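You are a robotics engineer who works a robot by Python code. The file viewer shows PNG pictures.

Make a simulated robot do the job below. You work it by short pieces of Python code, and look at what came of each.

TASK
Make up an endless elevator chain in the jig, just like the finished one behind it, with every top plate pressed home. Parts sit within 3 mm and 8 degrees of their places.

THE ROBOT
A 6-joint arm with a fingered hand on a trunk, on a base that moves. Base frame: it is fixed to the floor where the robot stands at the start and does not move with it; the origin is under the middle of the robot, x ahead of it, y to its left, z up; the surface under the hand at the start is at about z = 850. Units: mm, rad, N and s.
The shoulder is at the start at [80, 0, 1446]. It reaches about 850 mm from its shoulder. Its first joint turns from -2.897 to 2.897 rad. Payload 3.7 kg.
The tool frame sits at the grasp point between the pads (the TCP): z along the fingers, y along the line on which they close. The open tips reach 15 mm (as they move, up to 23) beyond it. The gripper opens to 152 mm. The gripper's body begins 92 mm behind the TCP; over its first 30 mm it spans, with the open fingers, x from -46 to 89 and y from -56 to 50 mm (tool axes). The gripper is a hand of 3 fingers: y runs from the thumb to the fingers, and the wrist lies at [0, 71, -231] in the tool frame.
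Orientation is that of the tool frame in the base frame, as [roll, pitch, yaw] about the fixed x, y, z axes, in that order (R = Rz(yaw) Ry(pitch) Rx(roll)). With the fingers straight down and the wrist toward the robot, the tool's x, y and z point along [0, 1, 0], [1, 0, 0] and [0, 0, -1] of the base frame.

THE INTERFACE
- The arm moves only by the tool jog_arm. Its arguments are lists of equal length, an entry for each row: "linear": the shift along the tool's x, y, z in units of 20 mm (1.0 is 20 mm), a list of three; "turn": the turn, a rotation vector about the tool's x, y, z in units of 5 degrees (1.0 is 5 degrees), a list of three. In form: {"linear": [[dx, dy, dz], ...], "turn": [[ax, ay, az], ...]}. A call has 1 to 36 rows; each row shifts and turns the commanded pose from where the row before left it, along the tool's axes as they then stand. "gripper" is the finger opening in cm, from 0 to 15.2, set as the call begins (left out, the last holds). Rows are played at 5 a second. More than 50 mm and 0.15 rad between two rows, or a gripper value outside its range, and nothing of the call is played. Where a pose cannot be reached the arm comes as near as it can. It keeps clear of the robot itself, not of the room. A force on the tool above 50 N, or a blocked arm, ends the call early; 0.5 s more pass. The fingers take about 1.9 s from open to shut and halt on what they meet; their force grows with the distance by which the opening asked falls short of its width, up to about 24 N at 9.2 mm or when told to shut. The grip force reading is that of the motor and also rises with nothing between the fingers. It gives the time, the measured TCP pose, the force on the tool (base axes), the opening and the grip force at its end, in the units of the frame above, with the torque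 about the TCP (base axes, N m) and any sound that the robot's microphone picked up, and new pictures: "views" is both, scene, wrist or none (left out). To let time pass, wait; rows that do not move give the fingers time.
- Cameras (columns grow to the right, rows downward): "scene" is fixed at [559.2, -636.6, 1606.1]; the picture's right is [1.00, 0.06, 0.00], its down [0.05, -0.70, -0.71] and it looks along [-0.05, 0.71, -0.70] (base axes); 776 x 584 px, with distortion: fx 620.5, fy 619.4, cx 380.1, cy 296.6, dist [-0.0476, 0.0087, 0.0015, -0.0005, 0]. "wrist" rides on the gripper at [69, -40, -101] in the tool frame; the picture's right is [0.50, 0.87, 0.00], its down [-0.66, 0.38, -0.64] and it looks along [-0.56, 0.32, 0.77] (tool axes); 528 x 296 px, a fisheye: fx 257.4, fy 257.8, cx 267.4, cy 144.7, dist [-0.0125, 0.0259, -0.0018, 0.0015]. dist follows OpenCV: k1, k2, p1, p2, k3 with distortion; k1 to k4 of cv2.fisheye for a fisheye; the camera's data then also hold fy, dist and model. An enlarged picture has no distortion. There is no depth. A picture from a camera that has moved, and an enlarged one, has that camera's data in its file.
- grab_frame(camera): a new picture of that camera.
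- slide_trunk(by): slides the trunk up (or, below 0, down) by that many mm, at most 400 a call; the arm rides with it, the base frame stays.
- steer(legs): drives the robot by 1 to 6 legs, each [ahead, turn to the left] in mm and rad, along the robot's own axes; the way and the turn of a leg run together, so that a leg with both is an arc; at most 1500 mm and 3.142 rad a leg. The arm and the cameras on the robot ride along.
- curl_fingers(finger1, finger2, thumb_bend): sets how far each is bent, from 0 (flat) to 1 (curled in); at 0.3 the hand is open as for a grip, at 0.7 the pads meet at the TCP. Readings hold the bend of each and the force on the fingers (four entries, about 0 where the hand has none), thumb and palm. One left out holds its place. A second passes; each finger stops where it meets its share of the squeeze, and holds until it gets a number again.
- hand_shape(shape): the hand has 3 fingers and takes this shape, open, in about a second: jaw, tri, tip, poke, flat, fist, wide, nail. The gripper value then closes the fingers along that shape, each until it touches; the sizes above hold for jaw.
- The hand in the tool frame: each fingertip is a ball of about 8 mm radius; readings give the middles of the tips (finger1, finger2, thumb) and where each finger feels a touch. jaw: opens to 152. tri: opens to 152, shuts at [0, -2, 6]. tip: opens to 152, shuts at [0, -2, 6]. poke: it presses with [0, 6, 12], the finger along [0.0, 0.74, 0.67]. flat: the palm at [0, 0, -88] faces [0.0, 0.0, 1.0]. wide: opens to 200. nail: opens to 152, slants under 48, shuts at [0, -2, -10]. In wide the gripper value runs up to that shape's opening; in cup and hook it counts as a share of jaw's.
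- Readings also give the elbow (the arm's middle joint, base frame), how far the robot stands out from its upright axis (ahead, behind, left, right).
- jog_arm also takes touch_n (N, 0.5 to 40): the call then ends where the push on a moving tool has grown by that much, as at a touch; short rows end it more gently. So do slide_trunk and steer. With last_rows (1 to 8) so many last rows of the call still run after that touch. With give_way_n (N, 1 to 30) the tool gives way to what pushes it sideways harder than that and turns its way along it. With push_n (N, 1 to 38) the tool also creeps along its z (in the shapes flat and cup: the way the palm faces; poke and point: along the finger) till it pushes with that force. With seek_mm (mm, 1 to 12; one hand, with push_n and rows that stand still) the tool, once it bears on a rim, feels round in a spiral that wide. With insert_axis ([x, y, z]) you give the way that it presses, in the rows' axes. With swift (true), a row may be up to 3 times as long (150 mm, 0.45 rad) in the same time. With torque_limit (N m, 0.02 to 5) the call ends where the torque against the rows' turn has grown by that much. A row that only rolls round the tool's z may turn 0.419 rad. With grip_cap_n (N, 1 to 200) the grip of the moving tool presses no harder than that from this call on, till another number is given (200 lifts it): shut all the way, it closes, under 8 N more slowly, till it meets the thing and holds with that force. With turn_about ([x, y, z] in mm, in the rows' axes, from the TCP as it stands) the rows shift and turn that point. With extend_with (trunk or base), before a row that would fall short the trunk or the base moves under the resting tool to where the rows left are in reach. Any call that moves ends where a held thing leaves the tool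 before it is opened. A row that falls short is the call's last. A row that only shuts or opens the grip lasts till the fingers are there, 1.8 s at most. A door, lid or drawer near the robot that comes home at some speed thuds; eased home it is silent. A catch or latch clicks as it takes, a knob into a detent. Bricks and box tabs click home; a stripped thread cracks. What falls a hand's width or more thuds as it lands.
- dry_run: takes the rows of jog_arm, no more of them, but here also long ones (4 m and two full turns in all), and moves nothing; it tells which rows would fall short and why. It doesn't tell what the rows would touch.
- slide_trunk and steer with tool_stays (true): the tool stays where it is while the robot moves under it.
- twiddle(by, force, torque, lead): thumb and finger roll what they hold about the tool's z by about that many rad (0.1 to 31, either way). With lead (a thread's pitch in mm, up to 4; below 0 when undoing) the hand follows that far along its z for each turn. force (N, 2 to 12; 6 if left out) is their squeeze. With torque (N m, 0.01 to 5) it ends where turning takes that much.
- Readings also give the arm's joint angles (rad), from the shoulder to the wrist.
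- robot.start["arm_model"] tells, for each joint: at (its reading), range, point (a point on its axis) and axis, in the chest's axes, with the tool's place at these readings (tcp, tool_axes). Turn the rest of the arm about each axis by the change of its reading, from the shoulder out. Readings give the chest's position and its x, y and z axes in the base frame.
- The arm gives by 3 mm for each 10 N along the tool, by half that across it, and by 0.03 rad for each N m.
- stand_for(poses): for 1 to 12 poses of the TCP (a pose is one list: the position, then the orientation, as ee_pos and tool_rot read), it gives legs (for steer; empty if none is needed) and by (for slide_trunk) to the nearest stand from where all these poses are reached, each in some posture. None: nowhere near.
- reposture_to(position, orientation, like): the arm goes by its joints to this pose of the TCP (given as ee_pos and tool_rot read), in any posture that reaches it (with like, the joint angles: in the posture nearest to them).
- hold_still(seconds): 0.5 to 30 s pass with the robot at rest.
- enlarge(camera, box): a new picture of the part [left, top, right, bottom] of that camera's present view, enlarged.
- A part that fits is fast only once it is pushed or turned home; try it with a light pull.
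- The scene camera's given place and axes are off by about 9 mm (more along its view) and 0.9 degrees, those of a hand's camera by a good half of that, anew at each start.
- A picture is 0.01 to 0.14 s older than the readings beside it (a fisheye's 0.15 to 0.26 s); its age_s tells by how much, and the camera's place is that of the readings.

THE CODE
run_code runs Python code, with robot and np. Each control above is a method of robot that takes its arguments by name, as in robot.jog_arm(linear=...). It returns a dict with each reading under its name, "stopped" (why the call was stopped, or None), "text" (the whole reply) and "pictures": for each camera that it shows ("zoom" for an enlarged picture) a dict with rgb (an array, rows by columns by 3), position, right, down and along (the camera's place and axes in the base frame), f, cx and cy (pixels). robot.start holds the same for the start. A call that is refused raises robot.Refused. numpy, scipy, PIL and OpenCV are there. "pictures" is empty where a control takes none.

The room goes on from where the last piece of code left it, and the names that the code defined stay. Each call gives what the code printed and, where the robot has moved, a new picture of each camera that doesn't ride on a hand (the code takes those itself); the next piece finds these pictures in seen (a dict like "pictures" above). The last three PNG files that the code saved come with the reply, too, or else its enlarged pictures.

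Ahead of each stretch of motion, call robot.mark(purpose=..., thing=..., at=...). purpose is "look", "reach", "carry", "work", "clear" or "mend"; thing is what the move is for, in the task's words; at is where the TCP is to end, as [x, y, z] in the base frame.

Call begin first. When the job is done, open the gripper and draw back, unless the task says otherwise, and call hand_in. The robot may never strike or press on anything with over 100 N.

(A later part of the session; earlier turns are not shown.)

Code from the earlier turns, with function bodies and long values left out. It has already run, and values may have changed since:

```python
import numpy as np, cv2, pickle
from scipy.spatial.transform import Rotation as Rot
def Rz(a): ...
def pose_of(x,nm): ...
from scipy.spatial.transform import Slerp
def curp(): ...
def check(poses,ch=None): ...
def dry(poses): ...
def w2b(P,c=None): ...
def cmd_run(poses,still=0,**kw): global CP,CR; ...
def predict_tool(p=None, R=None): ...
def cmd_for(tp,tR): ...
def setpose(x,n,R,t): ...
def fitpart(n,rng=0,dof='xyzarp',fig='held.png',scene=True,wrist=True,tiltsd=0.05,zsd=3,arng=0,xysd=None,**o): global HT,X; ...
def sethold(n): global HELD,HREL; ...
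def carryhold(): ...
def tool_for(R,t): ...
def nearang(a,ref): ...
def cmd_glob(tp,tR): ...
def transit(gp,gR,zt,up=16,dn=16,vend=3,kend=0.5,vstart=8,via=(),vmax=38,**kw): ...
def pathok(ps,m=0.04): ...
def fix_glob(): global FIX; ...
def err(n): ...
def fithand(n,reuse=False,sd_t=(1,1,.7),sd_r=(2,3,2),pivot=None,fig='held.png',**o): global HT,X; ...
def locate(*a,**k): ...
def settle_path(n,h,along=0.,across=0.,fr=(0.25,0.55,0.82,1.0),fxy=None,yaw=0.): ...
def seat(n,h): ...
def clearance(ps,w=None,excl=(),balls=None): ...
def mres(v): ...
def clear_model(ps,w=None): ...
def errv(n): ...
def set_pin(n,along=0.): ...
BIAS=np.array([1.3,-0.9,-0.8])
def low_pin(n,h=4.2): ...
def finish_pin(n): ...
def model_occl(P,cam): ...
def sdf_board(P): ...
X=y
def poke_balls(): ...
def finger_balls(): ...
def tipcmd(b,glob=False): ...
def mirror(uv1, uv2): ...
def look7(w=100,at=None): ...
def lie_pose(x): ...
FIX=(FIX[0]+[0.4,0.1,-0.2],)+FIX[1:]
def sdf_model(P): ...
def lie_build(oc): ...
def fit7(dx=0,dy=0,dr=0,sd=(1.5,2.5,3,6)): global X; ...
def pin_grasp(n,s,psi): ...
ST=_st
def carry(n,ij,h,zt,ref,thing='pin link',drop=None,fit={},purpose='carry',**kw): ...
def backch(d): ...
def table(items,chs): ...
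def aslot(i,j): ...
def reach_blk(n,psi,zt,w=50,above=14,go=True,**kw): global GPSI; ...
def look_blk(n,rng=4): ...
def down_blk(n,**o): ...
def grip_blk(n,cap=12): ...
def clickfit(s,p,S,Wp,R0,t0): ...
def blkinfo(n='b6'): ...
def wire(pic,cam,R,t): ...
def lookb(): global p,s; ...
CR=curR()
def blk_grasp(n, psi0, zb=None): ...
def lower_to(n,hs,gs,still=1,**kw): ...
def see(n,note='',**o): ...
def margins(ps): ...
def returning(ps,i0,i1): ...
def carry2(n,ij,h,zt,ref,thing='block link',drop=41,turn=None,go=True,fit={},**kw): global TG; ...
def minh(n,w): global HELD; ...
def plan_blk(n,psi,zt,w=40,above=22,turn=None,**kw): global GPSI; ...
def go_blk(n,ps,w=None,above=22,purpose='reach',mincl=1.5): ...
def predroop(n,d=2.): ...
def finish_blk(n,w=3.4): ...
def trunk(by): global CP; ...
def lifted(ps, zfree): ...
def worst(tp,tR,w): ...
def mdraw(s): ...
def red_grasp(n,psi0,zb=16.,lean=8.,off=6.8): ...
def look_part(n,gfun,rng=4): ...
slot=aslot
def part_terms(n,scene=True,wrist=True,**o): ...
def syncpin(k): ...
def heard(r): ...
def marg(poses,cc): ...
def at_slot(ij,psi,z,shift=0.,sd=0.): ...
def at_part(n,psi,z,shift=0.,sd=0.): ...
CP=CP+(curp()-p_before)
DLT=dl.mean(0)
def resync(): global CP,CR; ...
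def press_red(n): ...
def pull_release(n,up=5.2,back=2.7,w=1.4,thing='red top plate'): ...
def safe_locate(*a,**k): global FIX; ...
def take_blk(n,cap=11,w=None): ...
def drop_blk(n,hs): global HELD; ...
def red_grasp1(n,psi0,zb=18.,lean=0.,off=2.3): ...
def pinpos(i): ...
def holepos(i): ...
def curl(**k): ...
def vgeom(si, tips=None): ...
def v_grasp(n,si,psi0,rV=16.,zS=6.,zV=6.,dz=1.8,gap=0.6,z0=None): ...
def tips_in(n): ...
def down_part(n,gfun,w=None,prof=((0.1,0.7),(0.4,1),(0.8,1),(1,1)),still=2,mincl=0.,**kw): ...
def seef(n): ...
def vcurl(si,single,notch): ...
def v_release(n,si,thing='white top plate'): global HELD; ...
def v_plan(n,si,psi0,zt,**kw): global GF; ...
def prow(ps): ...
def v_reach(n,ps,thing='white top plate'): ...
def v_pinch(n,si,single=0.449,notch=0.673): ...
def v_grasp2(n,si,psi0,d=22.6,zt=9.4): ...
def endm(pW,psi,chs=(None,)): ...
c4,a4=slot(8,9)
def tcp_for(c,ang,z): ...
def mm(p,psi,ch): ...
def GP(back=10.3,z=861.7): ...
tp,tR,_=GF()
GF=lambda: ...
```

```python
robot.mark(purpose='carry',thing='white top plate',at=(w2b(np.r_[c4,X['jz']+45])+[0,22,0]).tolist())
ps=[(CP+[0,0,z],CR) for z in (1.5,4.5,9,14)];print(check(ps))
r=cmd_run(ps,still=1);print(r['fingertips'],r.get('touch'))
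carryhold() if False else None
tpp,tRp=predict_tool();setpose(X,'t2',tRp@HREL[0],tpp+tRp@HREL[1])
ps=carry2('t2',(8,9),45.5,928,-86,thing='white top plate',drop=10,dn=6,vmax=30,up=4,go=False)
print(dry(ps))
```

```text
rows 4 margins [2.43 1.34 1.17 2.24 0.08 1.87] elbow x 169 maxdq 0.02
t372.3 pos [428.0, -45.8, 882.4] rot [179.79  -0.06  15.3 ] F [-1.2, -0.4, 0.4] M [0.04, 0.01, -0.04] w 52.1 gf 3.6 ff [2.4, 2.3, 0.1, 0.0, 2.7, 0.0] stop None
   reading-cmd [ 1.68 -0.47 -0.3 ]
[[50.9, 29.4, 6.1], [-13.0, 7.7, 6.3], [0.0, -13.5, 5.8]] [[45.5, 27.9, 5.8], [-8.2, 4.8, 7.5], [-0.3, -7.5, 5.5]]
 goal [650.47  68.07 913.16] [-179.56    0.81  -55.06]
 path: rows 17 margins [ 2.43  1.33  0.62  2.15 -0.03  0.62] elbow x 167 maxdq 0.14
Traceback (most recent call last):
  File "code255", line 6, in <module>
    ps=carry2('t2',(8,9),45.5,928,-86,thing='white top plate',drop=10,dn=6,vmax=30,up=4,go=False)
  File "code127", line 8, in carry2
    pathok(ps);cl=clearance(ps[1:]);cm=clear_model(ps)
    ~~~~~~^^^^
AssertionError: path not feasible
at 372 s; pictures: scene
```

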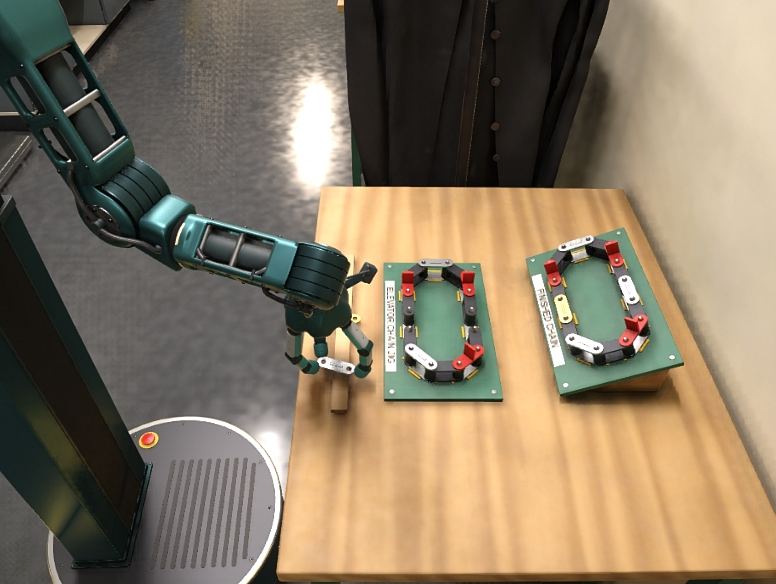

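```python
c,a=slot(8,9);a=nearang(a,np.radians(-86));TG=(c,a)
gp,gR=cmd_glob(*tool_for(Rz(a),np.r_[c,X['jz']+45.5]))
ps0=transit(gp,gR,928,up=2,dn=6,vend=3,kend=0.45,vmax=30)
sl=Slerp([0,1],Rot.from_matrix([CR,gR]))
N=len(ps0);fr=np.clip(np.cumsum([0.5,1]+[1.2]*9+[0.8,0.4]+[0]*N)[:N],0,None);fr=fr/fr[-1]
ps=[(p,sl(f).as_matrix()) for (p,_),f in zip(ps0,fr)]
for (p,R),f in zip(ps,fr): print(np.round(p,1),round(f,2),check([(p,R)]))
print(check(ps));clearance(ps[1:]);clear_model(ps);print(dry(ps))
```

```text
 path: rows 17 margins [ 2.43  1.33  0.62  2.15 -0.04  0.62] elbow x 167 maxdq 0.14
[426.3 -45.3 888.8] 0.04 rows 1 margins [2.42 1.33 1.13 2.23 0.08 1.82] elbow x 165 maxdq 0.00
[426.3 -45.3 906.3] 0.11 rows 1 margins [2.41 1.31 1.04 2.19 0.07 1.71] elbow x 159 maxdq 0.00
[433.2 -41.9 927.3] 0.2 rows 1 margins [2.42 1.31 0.96 2.15 0.08 1.56] elbow x 159 maxdq 0.00
[459.  -28.8 928. ] 0.29 rows 1 margins [2.47 1.35 1.01 2.15 0.19 1.44] elbow x 173 maxdq 0.00
[481.  -17.7 928. ] 0.38 rows 1 margins [2.51 1.38 1.06 2.15 0.3  1.34] elbow x 185 maxdq 0.00
[500.2  -7.9 928. ] 0.47 rows 1 margins [2.55 1.41 1.1  2.17 0.4  1.23] elbow x 195 maxdq 0.00
[518.    1.1 928. ] 0.56 rows 1 margins [2.58 1.44 1.14 2.19 0.5  1.13] elbow x 205 maxdq 0.00
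[535.2   9.8 928. ] 0.64 rows 1 margins [2.61 1.47 1.18 2.21 0.59 1.03] elbow x 215 maxdq 0.00
[552.3  18.4 928. ] 0.73 rows 1 margins [2.65 1.5  1.23 2.25 0.69 0.92] elbow x 225 maxdq 0.00
[569.8  27.3 928. ] 0.82 rows 1 margins [2.68 1.53 1.24 2.3  0.78 0.81] elbow x 236 maxdq 0.00
[588.4  36.7 928. ] 0.91 rows 1 margins [2.71 1.58 1.17 2.35 0.88 0.69] elbow x 250 maxdq 0.00
[609.1  47.1 928. ] 0.97 rows 1 margins [2.75 1.64 1.06 2.39 0.97 0.61] elbow x 269 maxdq 0.00
[631.6  58.5 927.4] 1.0 rows 1 margins [2.77 1.59 0.91 2.41 1.06 0.58] elbow x 294 maxdq 0.00
[645.5  65.6 925.4] 1.0 rows 1 margins [2.79 1.52 0.77 2.39 1.13 0.6 ] elbow x 313 maxdq 0.00
[650.5  68.1 921.1] 1.0 rows 1 margins [2.79 1.48 0.68 2.38 1.17 0.63] elbow x 321 maxdq 0.00
[650.5  68.1 916. ] 1.0 rows 1 margins [2.79 1.47 0.64 2.36 1.2  0.65] elbow x 324 maxdq 0.00
[650.5  68.1 913.2] 1.0 rows 1 margins [2.79 1.47 0.62 2.35 1.21 0.66] elbow x 325 maxdq 0.00
rows 17 margins [2.41 1.31 0.62 2.15 0.07 0.58] elbow x 159 maxdq 0.16
 clearance: [('p6', (7.4, 16, 'hand')), ('b3', (10.1, 16, 'hand')), ('b2', (10.8, 16, 'hand')), ('r2', (12.1, 12, 'hand'))]
 model clearance 75 at row 16
every row is in reach
fingertips at the last pose, as now bent (base frame): [[655.0, 9.0, 907.0], [636.0, 75.0, 907.0], [662.0, 76.0, 908.0]]
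at 372 s; pictures: scene
```

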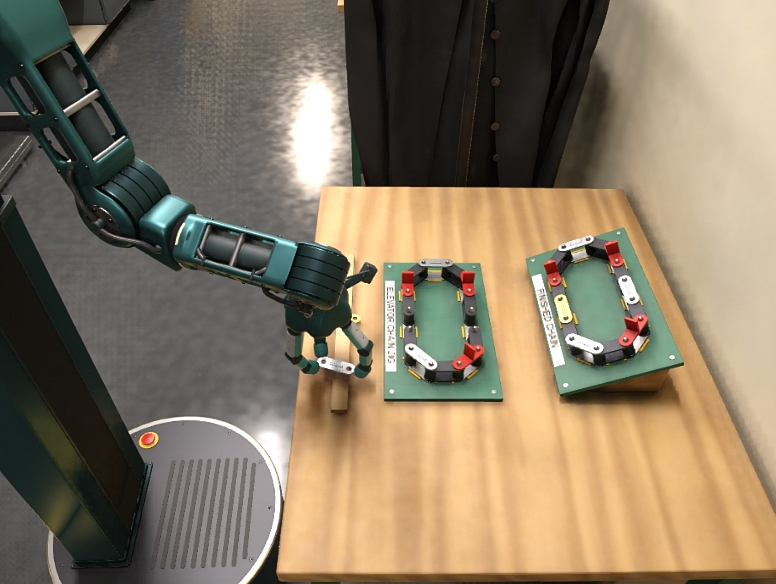

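```python
n='t2'
robot.mark(purpose='carry',thing='white top plate',at=(ps[-1][0]-[0,0,10]).tolist())
r=cmd_run(ps,still=4);print('  tips',r['fingertips'],r.get('touch'));assert not r['stopped'],r['stopped']
fix_glob();locate('hover '+n);fithand(n,sd_r=(2,2,1.5),sd_t=(1,1,1.2),pivot=(0,0,1.5));sethold(n);err(n)
```

```text
t376.6 pos [651.9, 66.9, 913.9] rot [-179.62    0.8   -54.95] F [-0.6, -1.1, -0.4] M [0.01, -0.01, 0.0] w 52.0 gf 3.2 ff [2.2, 2.1, 0.0, 0.0, 2.5, 0.1] stop None
   reading-cmd [ 1.43 -1.17  0.74]
  tips [[50.9, 29.4, 6.1], [-13.0, 7.7, 6.3], [1.0, -13.1, 6.4]] [[45.3, 28.4, 5.5], [-7.7, 5.4, 7.8], [-0.1, -7.1, 6.2]]
  fit n 750 inl 0.79 med 0.45 [0.46, 0.46, 0.97, 0.53, 0.41, 0.63, 0.13, 0.15, 0.83, 1.41, 0.31, 0.72, 0.39, 1.11, 0.89, 1.26, None, 1.74, None, 0.76, 0.41, 0.93, 0.17, 0.4, 0.31, 0.98, 0.22, 0.92, None, 0.24, 0.78, 0.18, 0.38, 0.49, 0.15, 0.71, 0.5, None, 0.43]
  tool in W [661.99  66.21 911.45] [-179.63    0.88  -55.88] vs predicted [-0.75  0.29  0.4 ] [0.99 2.29 0.88]
  fit n 170 inl 0.88 med 0.43 [0.53, 0.27, 0.29, 0.47]
  t2 moved [-0.16 -0.36  0.17] dyaw -0.35 | pos [662.26  43.59 902.05] yaw -85.90 roll 6.52 pitch 0.43 sd [0.04 0.03 0.06 0.13 0.2  0.19]
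  in tool: centre [19.03 12.53  9.03] axis 30.0 up [-0.07  0.1  -0.99]
  err along -0.02 across -0.91 yaw -0.30 height 46.05 roll 6.52 pitch 0.43
at 377 s; pictures: scene
```

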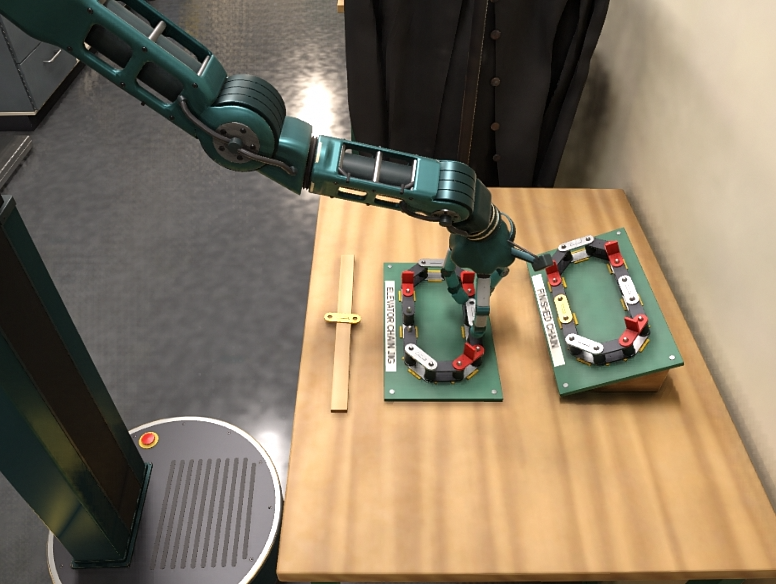

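View /workdir/runs/start0/held.png

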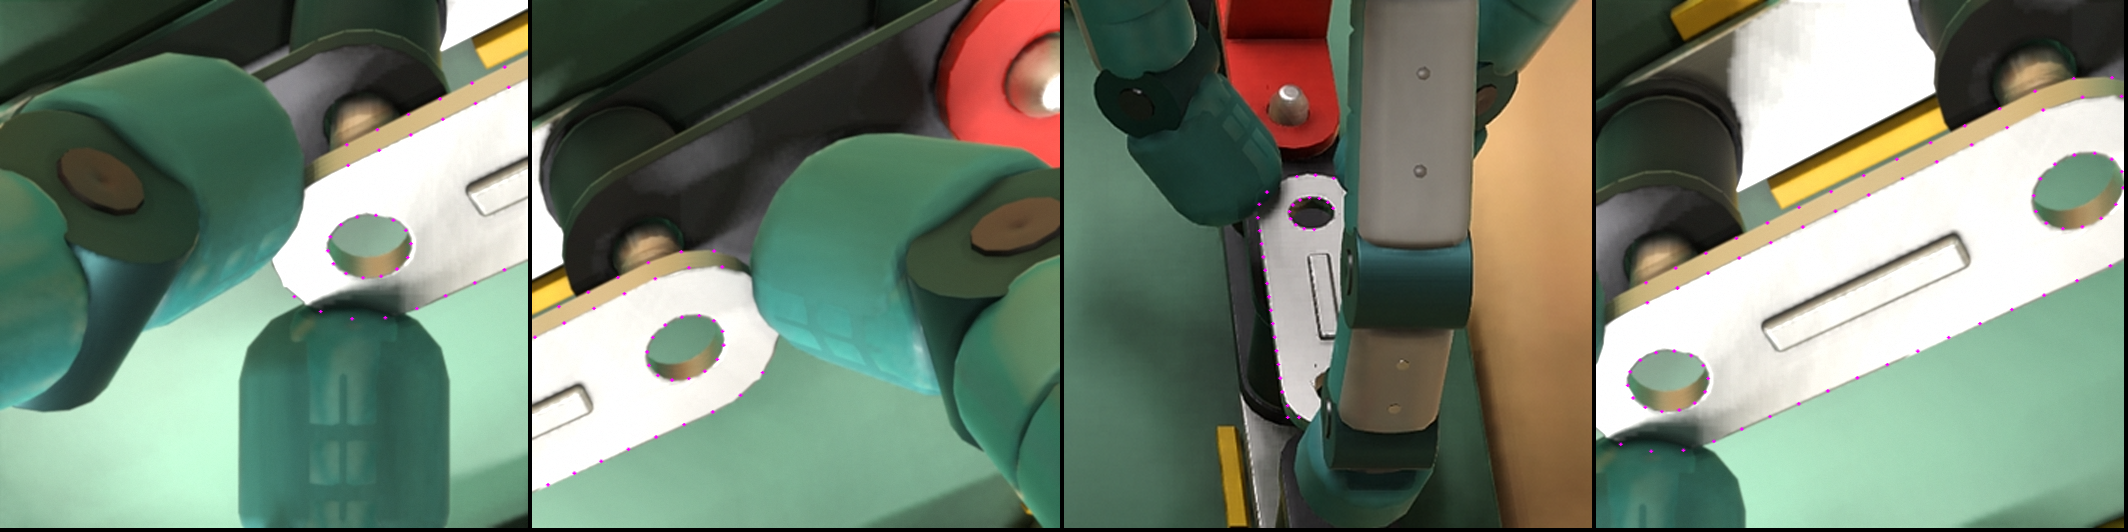

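```python
import os;print(os.getcwd());print(sorted(os.listdir('.'))[-8:], os.path.getmtime('held.png') if os.path.exists('held.png') else None)
ps=settle_path('t2',39.8,fr=[.45,.75,.92,1],fxy=[.4,.85,1,1]);print(check(ps));clearance(ps)
```

```text
/workdir/runs/start0
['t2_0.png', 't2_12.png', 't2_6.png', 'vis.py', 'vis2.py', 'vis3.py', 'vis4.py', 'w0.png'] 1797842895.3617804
OUT OF REACH at [1, 2, 3]
 clearance: [('b2', (3.7, 4, 'hand')), ('b3', (3.9, 4, 'hand')), ('p6', (4.3, 4, 'hand')), ('r2', (9.1, 4, 'hand'))]
at 377 s; pictures: none, as the robot has not moved
```

```python
def lower_flat(n,hs,gs,still=2,**kw):
    c,a=TG;R0,t0=pose_of(X,n);m0=t0+R0@[0,0,1.0];da=nearang(a,X[n+'a'])-X[n+'a'];ps=[]
    for h_,g in zip(hs,gs):
        R=Rz(g*da)@R0;m=np.r_[m0[:2]+g*(c-m0[:2]),X['jz']+h_+1.0]
        ps.append(cmd_for(*tool_for(R,m-R@[0,0,1.0])))
    pathok(ps);r=cmd_run(ps,still=still,**kw);print('  touch',r.get('touch'))
    return r
lower_flat(n,[44,42.2,40.8,40.0],[.4,.85,1,1]);see(n,pivot=(0,0,1.5),sd_r=(2.5,1,1))
```

```text
t377.9 pos [654.1, 68.3, 906.9] rot [-179.62    0.8   -54.95] F [-0.4, 0.2, -1.0] M [0.02, 0.01, -0.01] w 52.0 gf 3.7 ff [2.4, 2.1, 0.1, 0.0, 2.6, 0.0] stop None
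   reading-cmd [ 2.74  0.14 -0.28]
  touch [[45.1, 28.0, 6.5], [-8.6, 4.8, 8.2], [-0.4, -7.3, 5.9]]
  fit n 665 inl 0.78 med 0.44 [0.34, 0.75, 0.98, 0.89, 1.25, 0.51, 0.26, 0.08, 1.65, 0.67, 0.54, None, 0.17, 0.78, None, None, 0.62, 0.63, 0.17, 0.38, 0.53, 0.82, 1.08, None, 1.15, None, 1.24, 0.44, 0.68, 0.17, 0.8, 0.48, 0.4, 0.2, 0.67, 1.42, 0.47]
  tool in W [662.91  66.31 903.92] [-179.74    0.88  -55.87] vs predicted [ 0.02  0.03 -1.5 ] [-1.14  1.58 -5.09]
  fit n 173 inl 0.91 med 0.40 [0.49, 0.33, 0.36, 0.45]
  t2 moved [0.03 0.   0.05] dyaw 0.12 | pos [663.2   43.68 894.58] yaw -85.77 roll 6.69 pitch 0.10 sd [0.03 0.03 0.05 0.1  0.17 0.15]
  in tool: centre [19.04 12.49  8.99] axis 29.9 up [-0.07  0.1  -0.99]
  err along -0.04 across 0.04 yaw -0.17 height 38.58 roll 6.69 pitch 0.10
at 378 s; pictures: scene
```

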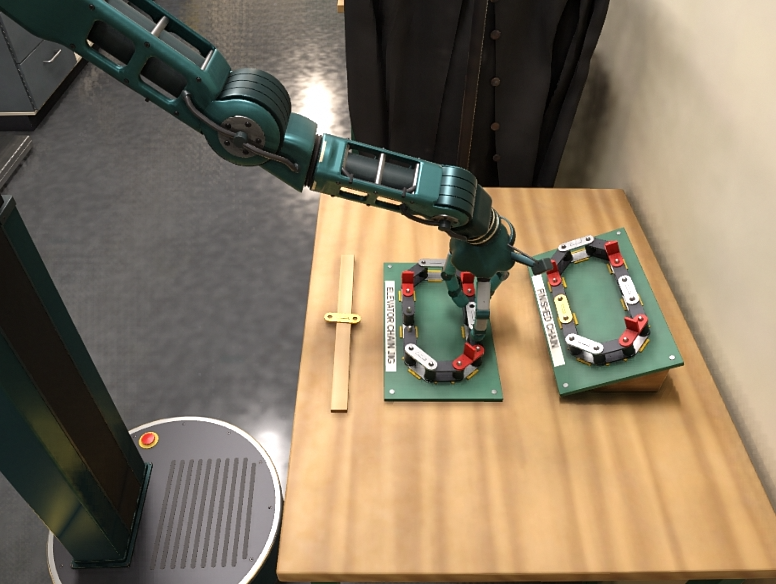

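```python
lower_flat(n,[37.3,35.9,35.2],[1,1,1]);see(n,pivot=(0,0,1.5),sd_r=(2.5,1,1),fig='h2.png')
```

```text
t379.0 pos [652.9, 68.7, 903.3] rot [-179.56    0.74  -54.6 ] F [0.0, 0.5, 0.3] M [0.02, 0.0, 0.02] w 52.0 gf 3.6 ff [2.4, 2.0, 0.1, 0.0, 2.6, 0.0] stop None
   reading-cmd [ 1.54  0.57 -0.54]
  touch [[45.1, 28.4, 6.3], [-8.1, 4.7, 8.5], [0.1, -6.4, 5.5]]
  fit n 646 inl 0.78 med 0.44 [0.63, 0.6, 2.03, 0.33, 0.33, 0.7, 0.92, 0.26, 0.11, 0.15, 0.46, 0.01, 0.18, 0.69, 1.97, None, 0.32, 0.91, 0.16, 0.28, 0.47, 1.58, 0.56, 0.67, None, 0.33, 0.76, 0.79, 0.18, 0.17, 0.65, 0.18, 0.21, None, 0.37, 1.4]
  tool in W [663.09  65.82 900.93] [-179.77    1.07  -55.56] vs predicted [ 0.18 -0.46  0.39] [2.44 2.38 2.49]
  fit n 166 inl 0.93 med 0.37 [0.41, 0.31, 0.49, 0.36]
  t2 moved [ 0.06 -0.02  0.08] dyaw 0.48 | pos [663.55  43.2  891.62] yaw -84.98 roll 6.81 pitch -0.57 sd [0.04 0.02 0.06 0.14 0.14 0.19]
  in tool: centre [19.09 12.45  8.91] axis 29.5 up [-0.09  0.09 -0.99]
  err along 0.47 across 0.35 yaw 0.62 height 35.62 roll 6.81 pitch -0.57
at 379 s; pictures: scene
```

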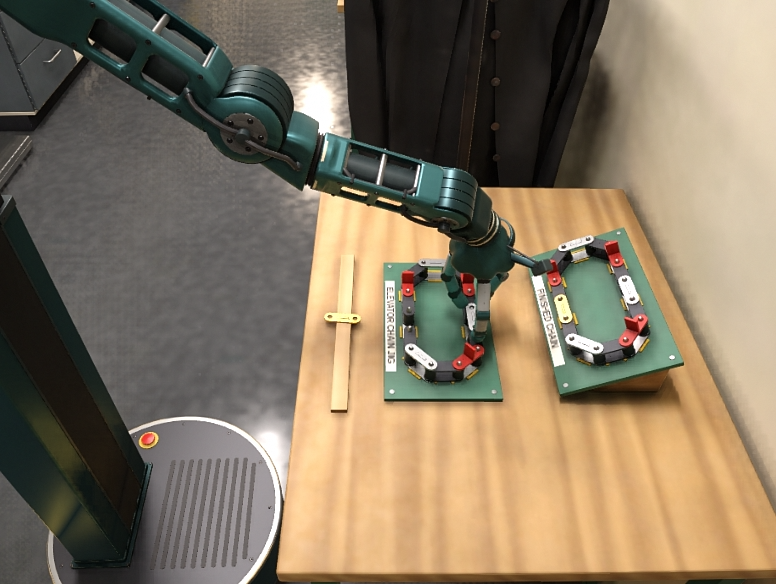

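View /workdir/runs/start0/h2.png

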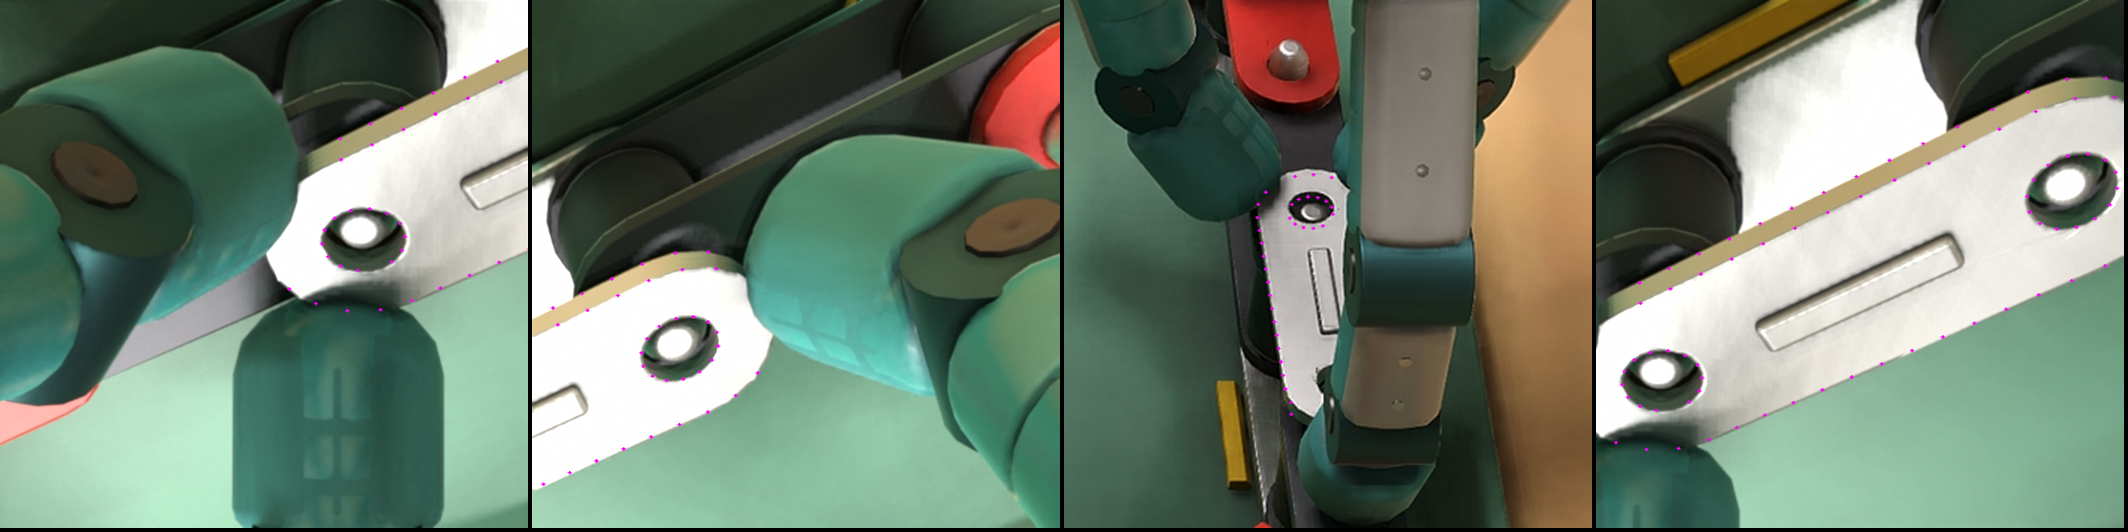

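```python
v_release('t2',0)
fitpart('y1',dof='xya',wrist=False,fig='a.png')
```

```text
t380.2 pos [652.7, 68.7, 903.3] rot [-179.56    0.74  -54.6 ] F [-0.2, 1.3, 0.4] M [-0.01, 0.02, 0.02] w 63.3 gf 0.0 ff [0.1, 0.1, 0.0, 0.1, 0.1, 0.1] stop None
  bend [0.39, 0.64, 0.64] tips [[58.1, 33.7, 5.5], [-16.7, 9.5, 6.6], [0.0, -18.6, 6.0]] r [67.2 19.2 18.6] touch None heard None
  fit n 635 inl 0.82 med 0.42 [0.13, 0.63, 1.34, 0.66, 1.34, 0.43, None, 0.22, 0.69, 0.71, 0.43, 0.25, 0.18, 0.62, None, 0.48, 0.49, 0.75, 0.11, 0.35, 0.42, 1.09, 0.95, 0.53, None, 1.37, 0.48, 0.56, 0.15, 0.29, 0.69, 0.2, 0.31, 0.87, 0.51, 1.39]
  tool in W [662.99  66.31 901.3 ] [-179.77    0.87  -55.41] vs predicted [-0.11  0.49  0.37] [-2.82 -2.07  2.72]
  fit n 136 inl 0.93 med 0.32 [0.45, 0.37, 0.21, 0.28]
  t2 moved [ 0.2   0.17 -0.73] dyaw 0.66 | pos [663.36  43.81 886.77] yaw -84.94 roll 0.06 pitch -0.25 sd [0.03 0.03 0.05 0.08 0.17 0.12]
  err along -0.16 across 0.21 yaw 0.66 height 30.77 roll 0.06 pitch -0.25
   tip 0 in plate [44.7  0.9  7.8] centre-to-edge 14.3
   tip 1 in plate [-32.4 -14.9   8.3] centre-to-edge 9.3
   tip 2 in plate [-31.7  17.8   8.7] centre-to-edge 11.3
  fit n 93 inl 0.97 med 0.20 [0.2]
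  y1 moved [ 0.   -0.01  0.  ] dyaw -0.00 | pos [452.38  59.46 856.87] yaw -1.26 roll 0.00 pitch 0.00 sd [0.03 0.02 0.06]
at 380 s; pictures: scene, a.png
```

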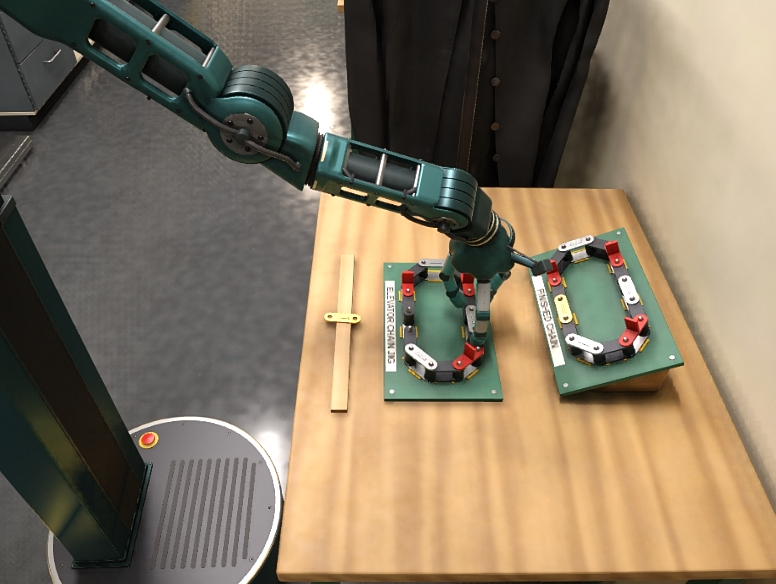

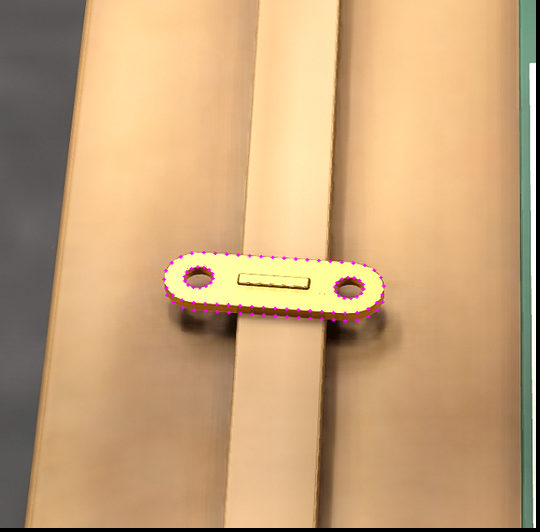

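```python
seat('t2',31.0)
GF=lambda:v_grasp2('y1',0,29,d=22.4,zt=9.1)
tp,tR,_=GF();gp,gR=cmd_glob(tp+[0,0,18],tR)
ps0=transit(gp,gR,924,up=12,dn=3,vend=4,vmax=36)
sl=Slerp([0,1],Rot.from_matrix([CR,gR]));N=len(ps0)
w_=np.array([0,0.3,0.8]+[1.]*(N-6)+[1,0.7,0.3]);fr=np.cumsum(w_)/w_.sum()
ps=[(p,sl(f).as_matrix()) for (p,_),f in zip(ps0,fr)]
for (p,R),f in zip(ps,fr): print(np.round(p,1),round(f,2),check([(p,R)]))
print(check(ps),np.max(np.diff(fr))*np.radians(84));clearance(ps);print(dry(ps))
```

```text
path: rows 18 margins [2.72 1.32 0.57 2.15 0.01 0.66] elbow x 170 maxdq 0.20
[651.4  68.1 910.2] 0.0 rows 1 margins [2.79 1.45 0.57 2.33 1.24 0.69] elbow x 329 maxdq 0.00
[639.7  67.7 921.1] 0.02 rows 1 margins [2.79 1.53 0.78 2.37 1.11 0.65] elbow x 309 maxdq 0.00
[618.9  66.8 923.7] 0.07 rows 1 margins [2.78 1.62 0.94 2.35 1.   0.69] elbow x 286 maxdq 0.00
[599.2  66.  924. ] 0.14 rows 1 margins [2.77 1.64 1.05 2.32 0.91 0.77] elbow x 269 maxdq 0.00
[581.8  65.3 924. ] 0.21 rows 1 margins [2.76 1.59 1.13 2.28 0.82 0.85] elbow x 256 maxdq 0.00
[565.8  64.6 924. ] 0.27 rows 1 margins [2.75 1.56 1.19 2.25 0.74 0.93] elbow x 245 maxdq 0.00
[550.5  64.  924. ] 0.34 rows 1 margins [2.74 1.52 1.24 2.22 0.67 1.01] elbow x 235 maxdq 0.00
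[535.5  63.4 924. ] 0.4 rows 1 margins [2.73 1.49 1.24 2.2  0.59 1.08] elbow x 226 maxdq 0.00
[520.4  62.8 924. ] 0.47 rows 1 margins [2.73 1.47 1.2  2.18 0.51 1.16] elbow x 218 maxdq 0.00
[505.1  62.2 924. ] 0.54 rows 1 margins [2.72 1.44 1.16 2.17 0.44 1.23] elbow x 209 maxdq 0.00
[489.   61.5 924. ] 0.6 rows 1 margins [2.72 1.41 1.12 2.16 0.37 1.29] elbow x 200 maxdq 0.00
[471.6  60.8 924. ] 0.67 rows 1 margins [2.72 1.38 1.07 2.15 0.29 1.36] elbow x 189 maxdq 0.00
[451.7  60.  923.9] 0.74 rows 1 margins [2.72 1.34 1.01 2.15 0.22 1.43] elbow x 176 maxdq 0.00
[429.7  59.1 923.1] 0.8 rows 1 margins [2.72 1.29 0.95 2.15 0.15 1.49] elbow x 161 maxdq 0.00
[420.2  58.7 911.1] 0.87 rows 1 margins [2.72 1.28 0.99 2.16 0.12 1.59] elbow x 158 maxdq 0.00
[420.2  58.7 898.4] 0.93 rows 1 margins [2.73 1.3  1.06 2.19 0.1  1.7 ] elbow x 165 maxdq 0.00
[420.2  58.7 890.6] 0.98 rows 1 margins [2.74 1.32 1.11 2.21 0.09 1.78] elbow x 169 maxdq 0.00
[420.2  58.7 886.5] 1.0 rows 1 margins [2.74 1.32 1.13 2.22 0.09 1.81] elbow x 172 maxdq 0.00
rows 18 margins [2.72 1.28 0.57 2.15 0.09 0.65] elbow x 158 maxdq 0.21 0.09709116368710179
 clearance: [('r2', (2.6, 1, 'hand')), ('t2', (2.7, 1, 'hand')), ('b3', (3.4, 1, 'hand')), ('b2', (4.5, 1, 'hand'))]
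every row is in reach
fingertips at the last pose, as now bent (base frame): [[487.0, 59.0, 881.0], [410.0, 42.0, 880.0], [410.0, 75.0, 881.0]]
at 380 s; pictures: scene
```

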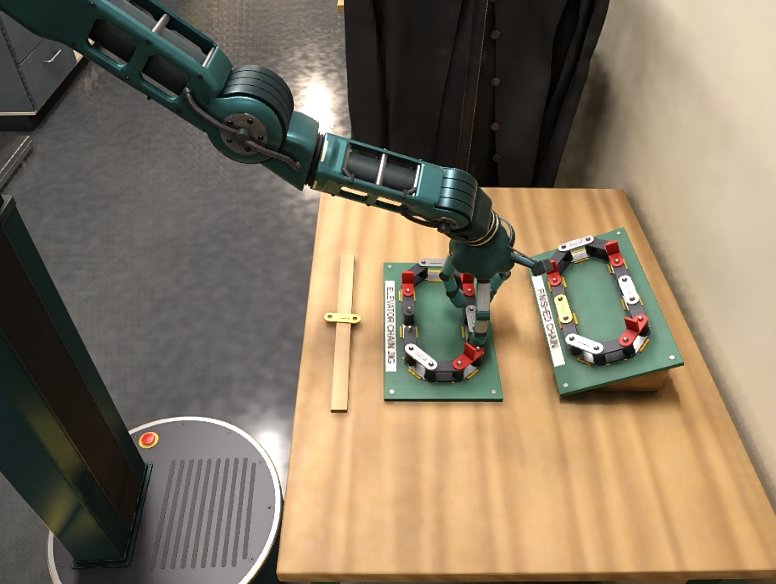

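```python
ps=[ps[0],(np.array([649.5,68.0,917.5]),sl(0.005).as_matrix()),(np.array([637.5,67.6,922.5]),ps[1][1])]+ps[2:]
v_reach('y1',ps,thing='yellow top plate');print(ST['bend'],FIX[0][2]-X['sz'])
```

```text
clearance: [('r2', (2.6, 1, 'hand')), ('t2', (2.7, 1, 'hand')), ('b3', (3.4, 1, 'hand')), ('b2', (4.5, 1, 'hand'))]
t384.7 pos [421.8, 60.4, 886.8] rot [-179.97   -0.17   29.45] F [0.1, -0.2, -0.1] M [0.0, -0.01, -0.01] w 63.3 gf 0.1 ff [0.0, 0.0, 0.1, 0.0, 0.0, 0.0] stop None
   reading-cmd [1.63 1.69 0.31]
  fit n 557 inl 0.91 med 0.37 [0.15, 0.61, None, 0.23, 0.4, 0.39, 0.29, 0.09, 0.63, 0.8, 0.48, 0.16, 0.31, 0.39, 0.38]
  tool in W [428.96  62.14 883.93] [-179.95   -0.24   28.73] vs predicted [-1.03  2.19 -0.04] [ 2.88 -3.27 -0.25]
  fit n 254 inl 0.94 med 0.26 [0.26, 0.34, 0.28, 0.23]
  y1 moved [ 0.09 -0.02  0.02] dyaw -0.02 | pos [452.47  59.44 856.88] yaw -1.28 roll -0.54 pitch -0.03 sd [0.01 0.01 0.02 0.03 0.11 0.05]
  to go [  1.12  -2.2  -17.96] [-0.16  0.19 -0.01]
 clearance: [('y1', (-1.9, 4, 'hand')), ('b5', (40.6, 3, 'hand')), ('p3', (42.9, 4, 'hand')), ('r3', (51.0, 3, 'hand'))]
t386.2 pos [422.1, 57.4, 869.8] rot [-179.68    0.4    29.56] F [0.2, -0.3, -0.5] M [-0.03, -0.03, 0.0] w 63.3 gf 0.0 ff [0.1, 0.0, 0.0, 0.1, 0.0, 0.0] stop None
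   reading-cmd [0.8  0.85 1.09]
  fit n 611 inl 0.87 med 0.31 [0.2, 0.52, 0.57, 0.2, 0.24, 0.31, None, 0.32, 0.24, 0.36, 0.16, 0.89, 0.85, 0.56, 0.19, 0.27]
  tool in W [430.91  59.34 867.07] [-179.8     0.34   28.58] vs predicted [ 0.84 -0.6   1.1 ] [ 0.29  6.9  -2.45]
  off [-0.84  0.6  -1.1 ] [-0.02 -0.4   0.14]
  fit n 241 inl 0.93 med 0.29 [0.27, 0.4, 0.29, 0.25]
  y1 moved [ 0.05 -0.    0.  ] dyaw 0.02 | pos [452.52  59.43 856.89] yaw -1.26 roll -0.63 pitch -0.00 sd [0.02 0.01 0.02 0.04 0.11 0.06]
   tip 0 in plate [45.5 -0.9  4.2] centre-to-edge 15.2
   tip 1 in plate [-32.1 -17.4   3.8] centre-to-edge 11.2
   tip 2 in plate [-30.9  15.5   4.4] centre-to-edge 9.0
[0.39, 0.64, 0.64] 10.198239742086798
at 386 s; pictures: scene
```

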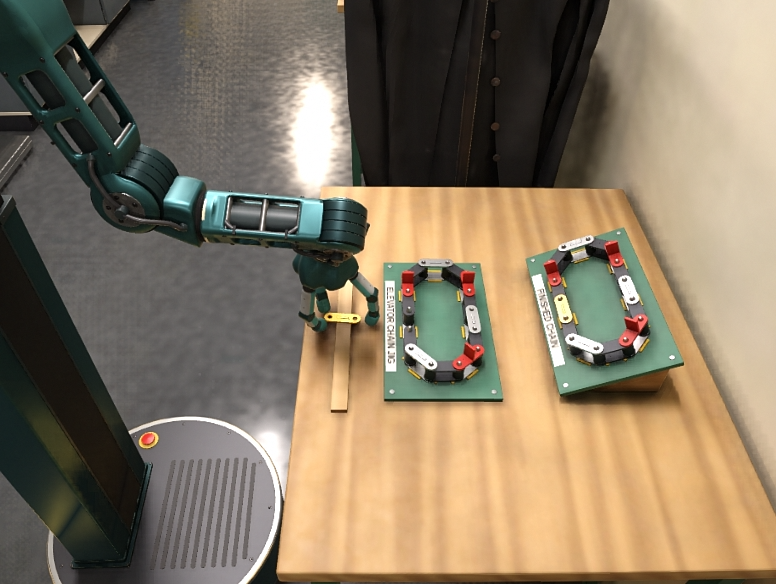

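```python
down_part('y1',GF,None,prof=((1,1),),still=3)
fithand('y1',pivot=(0,0,0),sd_t=(.6,.6,.4),sd_r=(.5,.5,.8));tips_in('y1');print(FIX[0][2]-X['sz'])
```

```text
clearance: [('y1', (-1.7, 1, 'hand')), ('b5', (40.9, 1, 'hand')), ('p3', (43.1, 1, 'hand')), ('r3', (51.4, 1, 'hand'))]
Traceback (most recent call last):
  File "code264", line 1, in <module>
    down_part('y1',GF,None,prof=((1,1),),still=3)
    ~~~~~~~~~^^^^^^^^^^^^^^^^^^^^^^^^^^^^^^^^^^^^
  File "code199", line 4, in down_part
    cl=clearance(ps,w);assert all(c[1][0]>mincl for c in cl if c[0]!=n);pathok(ps)
                                                                        ~~~~~~^^^^
ValueError: zero-size array to reduction operation maximum which has no identity
at 386 s; pictures: none, as the robot has not moved
```

```python
down_part('y1',GF,None,prof=((.7,.7),(1,1)),still=2)
fithand('y1',pivot=(0,0,0),sd_t=(.6,.6,.4),sd_r=(.5,.5,.8));tips_in('y1');print(FIX[0][2]-X['sz'])
```

```text
clearance: [('y1', (-1.7, 1, 'hand')), ('b5', (40.8, 1, 'hand')), ('p3', (43.0, 1, 'hand')), ('r3', (51.3, 1, 'hand'))]
t387.1 pos [422.2, 55.9, 868.0] rot [180.02   0.    29.62] F [-0.4, 0.2, 0.2] M [0.01, 0.02, 0.01] w 63.3 gf 0.0 ff [0.0, 0.0, 0.0, 0.0, 0.0, 0.0] stop None
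   reading-cmd [ 1.69 -1.22  0.38]
  fit n 614 inl 0.86 med 0.32 [0.17, 0.48, 0.67, 0.18, 0.29, 0.34, None, 0.35, 0.28, 0.33, 0.16, 0.98, 1.07, 0.48, 0.21, 0.32]
  tool in W [429.46  59.44 865.28] [179.97   0.01  28.53] vs predicted [-0.66 -0.48 -0.69] [-0.55 -0.16 -3.74]
  off [0.66 0.48 0.69] [0.03 0.01 0.21]
  fit n 246 inl 0.91 med 0.32 [0.28, 0.3, 0.34, 0.32]
  y1 moved [ 0.05 -0.   -0.  ] dyaw 0.04 | pos [452.57  59.43 856.88] yaw -1.22 roll -0.64 pitch 0.01 sd [0.02 0.02 0.02 0.04 0.12 0.06]
   tip 0 in plate [44.1 -0.9  2.9] centre-to-edge 13.7
   tip 1 in plate [-33.5 -17.3   1.9] centre-to-edge 12.0
   tip 2 in plate [-32.3  15.6   2.5] centre-to-edge 9.9
8.41193271682505
at 387 s; pictures: scene
```

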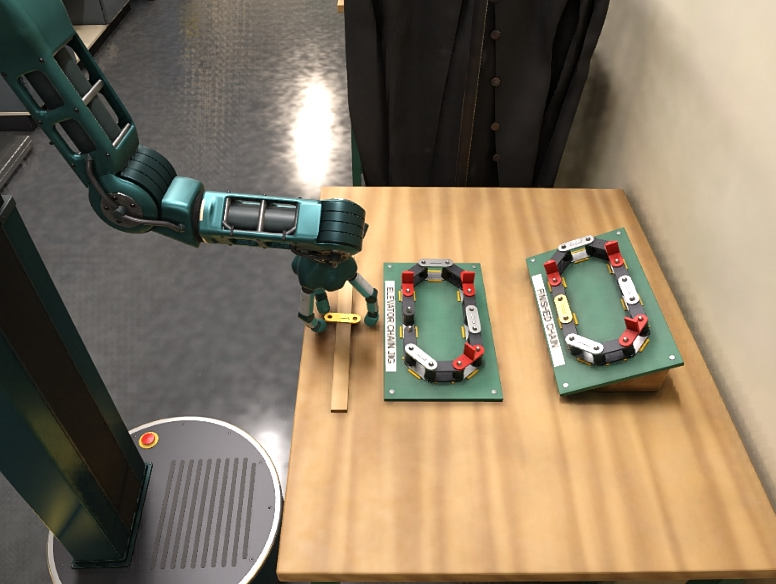

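```python
ps=[cmd_for(FIX[0]+np.array([0.4,0.5,0.8])*f,FIX[1]) for f in (.7,1)]
r=cmd_run(ps,still=2);locate('at y1')
fithand('y1',pivot=(0,0,0),sd_t=(.6,.6,.4),sd_r=(.5,.5,.8));tips_in('y1');print(FIX[0][2]-X['sz'])
```

```text
t388.0 pos [421.6, 58.7, 868.6] rot [180.02   0.    29.62] F [0.3, -0.1, -0.1] M [0.01, 0.01, -0.01] w 63.3 gf 0.1 ff [0.0, 0.1, 0.1, 0.0, 0.0, 0.0] stop None
   reading-cmd [0.7  1.08 0.18]
  fit n 615 inl 0.89 med 0.29 [0.15, 0.47, 0.45, 0.22, 0.28, 0.29, None, 0.32, 0.29, 0.24, 0.12, 0.9, 0.66, 0.47, 0.24, 0.34]
  tool in W [429.78  60.96 865.72] [179.96  -0.07  28.57] vs predicted [-0.08  1.02 -0.36] [ 0.51 -1.24  0.68]
  fit n 246 inl 0.92 med 0.31 [0.24, 0.31, 0.37, 0.3]
  y1 moved [ 0.01  0.01 -0.02] dyaw -0.02 | pos [452.58  59.44 856.87] yaw -1.24 roll -0.66 pitch -0.04 sd [0.02 0.02 0.02 0.04 0.12 0.07]
   tip 0 in plate [44.3  0.6  3.4] centre-to-edge 14.0
   tip 1 in plate [-33.2 -15.8   2.4] centre-to-edge 10.6
   tip 2 in plate [-32.1  17.1   3.1] centre-to-edge 11.0
8.848029460278894
at 388 s; pictures: scene
```

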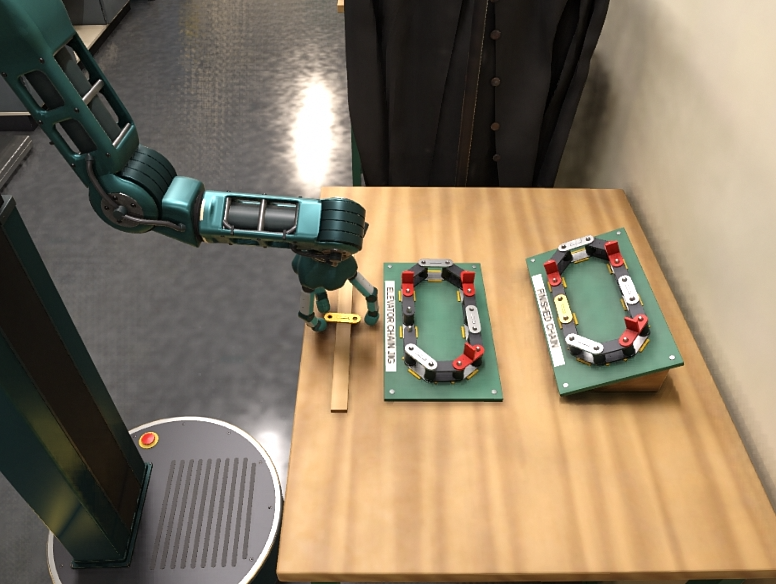

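```python
v_pinch('y1',0)
```

```text
t389.3 pos [421.6, 58.8, 868.9] rot [180.02   0.    29.62] F [0.2, -1.0, 1.4] M [0.03, -0.03, -0.01] w 52.8 gf 2.6 ff [1.8, 1.1, 0.0, 0.0, 1.9, 0.0] stop None
  bend [0.43, 0.66, 0.67] tips [[51.7, 29.5, 6.0], [-14.1, 8.2, 6.9], [0.4, -15.5, 7.2]] r [59.5 16.3 15.5] touch [[45.3, 27.0, 5.2], [-7.7, 6.2, 7.3], [-0.4, -8.3, 7.0]] heard None
  fit n 473 inl 0.87 med 0.31 [0.17, 0.49, 0.61, 0.14, 0.23, None, 0.36, 0.09, 0.93, 0.79, 0.44, 0.28, 0.34]
  tool in W [430.07  60.91 865.8 ] [179.92  -0.02  28.53] vs predicted [ 0.29 -0.05  0.09] [-1.    0.47 -0.76]
  fit n 228 inl 0.87 med 0.37 [0.32, 0.33, 0.46, 0.34]
  y1 moved [-0.42  0.19  0.11] dyaw -0.10 | pos [452.16  59.63 856.98] yaw -1.34 roll -0.60 pitch -1.30 sd [0.02 0.02 0.03 0.07 0.15 0.09]
   tip 0 in plate [37.5  0.9  2. ] centre-to-edge 7.1
   tip 1 in plate [-30.2 -13.4   2.5] centre-to-edge 6.8
   tip 2 in plate [-29.4  14.4   2.4] centre-to-edge 7.2
  in tool: centre [18.8  11.66  8.85] axis 29.9 up [-0.01 -0.02 -1.  ]
at 389 s; pictures: scene
```

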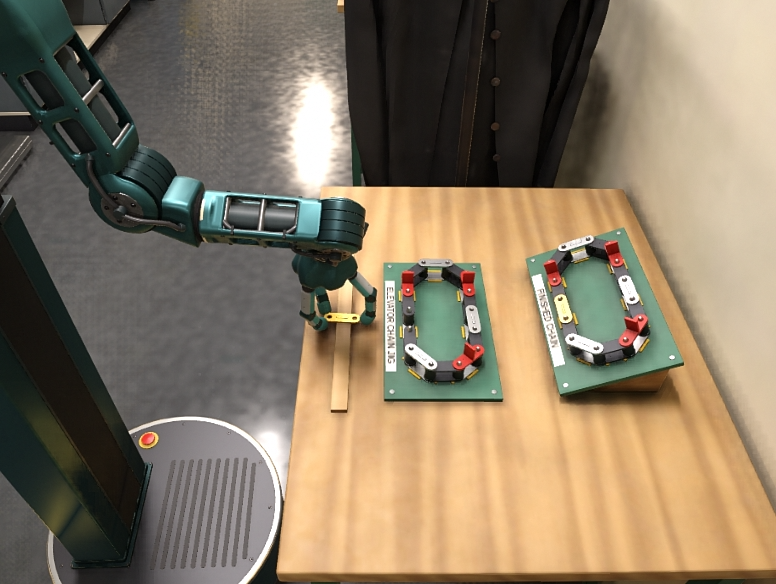

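```python
n='y1'
c1,a1=slot(2,3)
robot.mark(purpose='carry',thing='yellow top plate',at=(w2b(np.r_[c1,X['jz']+45])+[0,22,0]).tolist())
ps=[(CP+[0,0,z],CR) for z in (1.5,4.5,9)];print(check(ps))
r=cmd_run(ps,still=1);print(r['fingertips'],r.get('touch'))
tpp,tRp=predict_tool();setpose(X,n,tRp@HREL[0],tpp+tRp@HREL[1])
c,a=slot(2,3);a=nearang(a,np.radians(-86));TG=(c,a)
gp,gR=cmd_glob(*tool_for(Rz(a),np.r_[c,X['jz']+45.0]));print(gp,np.degrees(Rot.from_matrix(gR).as_euler('xyz')))
ps0=transit(gp,gR,920,up=4,dn=4,vend=3,kend=0.45,vmax=30)
sl=Slerp([0,1],Rot.from_matrix([CR,gR]))
N=len(ps0);w_=np.array([0.3,0.8]+[1.]*(N-6)+[0.9,0.5,0.15,0]);fr=np.cumsum(w_)/w_.sum()
ps=[(p,sl(f).as_matrix()) for (p,_),f in zip(ps0,fr)]
for (p,R),f in zip(ps,fr): print(np.round(p,1),round(f,2),check([(p,R)]))
print(check(ps),np.max(np.diff(fr))*np.radians(85));clearance(ps[1:]);print(dry(ps))
```

```text
rows 3 margins [2.74 1.33 1.17 2.23 0.12 1.84] elbow x 173 maxdq 0.02
t390.3 pos [421.9, 57.5, 877.1] rot [-179.91    0.     29.62] F [-0.2, -0.4, -0.1] M [-0.01, 0.01, 0.02] w 52.4 gf 3.7 ff [2.4, 2.3, 0.0, 0.1, 3.0, 0.0] stop None
   reading-cmd [ 1.   -0.12 -0.32]
[[51.7, 29.5, 6.0], [-14.1, 8.2, 6.9], [0.0, -13.6, 6.2]] [[44.7, 28.4, 6.3], [-7.9, 5.4, 7.7], [0.0, -6.8, 6.9]]
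[550.8   59.58 912.5 ] [-178.93    0.86  -55.3 ]
 path: rows 18 margins [2.71 1.32 1.03 2.15 0.03 0.5 ] elbow x 171 maxdq 0.12
[420.9  57.6 883.8] 0.02 rows 1 margins [2.74 1.32 1.14 2.22 0.12 1.8 ] elbow x 170 maxdq 0.00
[420.9  57.6 902. ] 0.08 rows 1 margins [2.73 1.3  1.04 2.19 0.1  1.69] elbow x 164 maxdq 0.00
[429.3  57.7 918.7] 0.14 rows 1 margins [2.72 1.3  0.99 2.16 0.11 1.57] elbow x 165 maxdq 0.00
[442.2  57.9 919.6] 0.21 rows 1 margins [2.71 1.32 1.01 2.15 0.18 1.5 ] elbow x 172 maxdq 0.00
[452.8  58.1 919.9] 0.28 rows 1 margins [2.71 1.33 1.02 2.15 0.24 1.42] elbow x 175 maxdq 0.00
[462.2  58.2 920. ] 0.35 rows 1 margins [2.71 1.34 1.03 2.15 0.31 1.35] elbow x 177 maxdq 0.00
[471.   58.4 920. ] 0.42 rows 1 margins [2.71 1.35 1.04 2.16 0.37 1.27] elbow x 179 maxdq 0.00
[479.5  58.5 920. ] 0.48 rows 1 margins [2.71 1.35 1.05 2.17 0.44 1.2 ] elbow x 180 maxdq 0.00
[487.8  58.6 920. ] 0.55 rows 1 margins [2.71 1.35 1.05 2.18 0.51 1.12] elbow x 182 maxdq 0.00
[496.2  58.8 920. ] 0.62 rows 1 margins [2.72 1.36 1.06 2.21 0.57 1.03] elbow x 183 maxdq 0.00
[504.8  58.9 920. ] 0.69 rows 1 margins [2.73 1.36 1.07 2.23 0.64 0.95] elbow x 185 maxdq 0.00
[513.8  59.  920. ] 0.76 rows 1 margins [2.74 1.37 1.08 2.27 0.71 0.85] elbow x 188 maxdq 0.00
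[523.7  59.2 919.8] 0.83 rows 1 margins [2.75 1.39 1.1  2.31 0.77 0.76] elbow x 192 maxdq 0.00
[534.7  59.3 919.3] 0.89 rows 1 margins [2.76 1.4  1.12 2.36 0.84 0.66] elbow x 198 maxdq 0.00
[543.6  59.5 918.5] 0.96 rows 1 margins [2.77 1.42 1.15 2.41 0.89 0.56] elbow x 203 maxdq 0.00
[548.1  59.5 917.7] 0.99 rows 1 margins [2.78 1.42 1.16 2.44 0.92 0.51] elbow x 205 maxdq 0.00
[550.8  59.6 915.4] 1.0 rows 1 margins [2.78 1.43 1.18 2.45 0.94 0.5 ] elbow x 207 maxdq 0.00
[550.8  59.6 912.5] 1.0 rows 1 margins [2.78 1.43 1.19 2.44 0.95 0.5 ] elbow x 207 maxdq 0.00
rows 18 margins [2.71 1.3  0.99 2.15 0.1  0.5 ] elbow x 164 maxdq 0.12 0.10126483714642878
 clearance: [('p3', (7.6, 17, 'hand')), ('b1', (9.1, 17, 'hand')), ('b5', (9.8, 17, 'hand')), ('t3', (9.9, 17, 'hand'))]
every row is in reach
fingertips at the last pose, as now bent (base frame): [[555.0, 2.0, 906.0], [536.0, 68.0, 906.0], [562.0, 69.0, 907.0]]
at 390 s; pictures: scene
```

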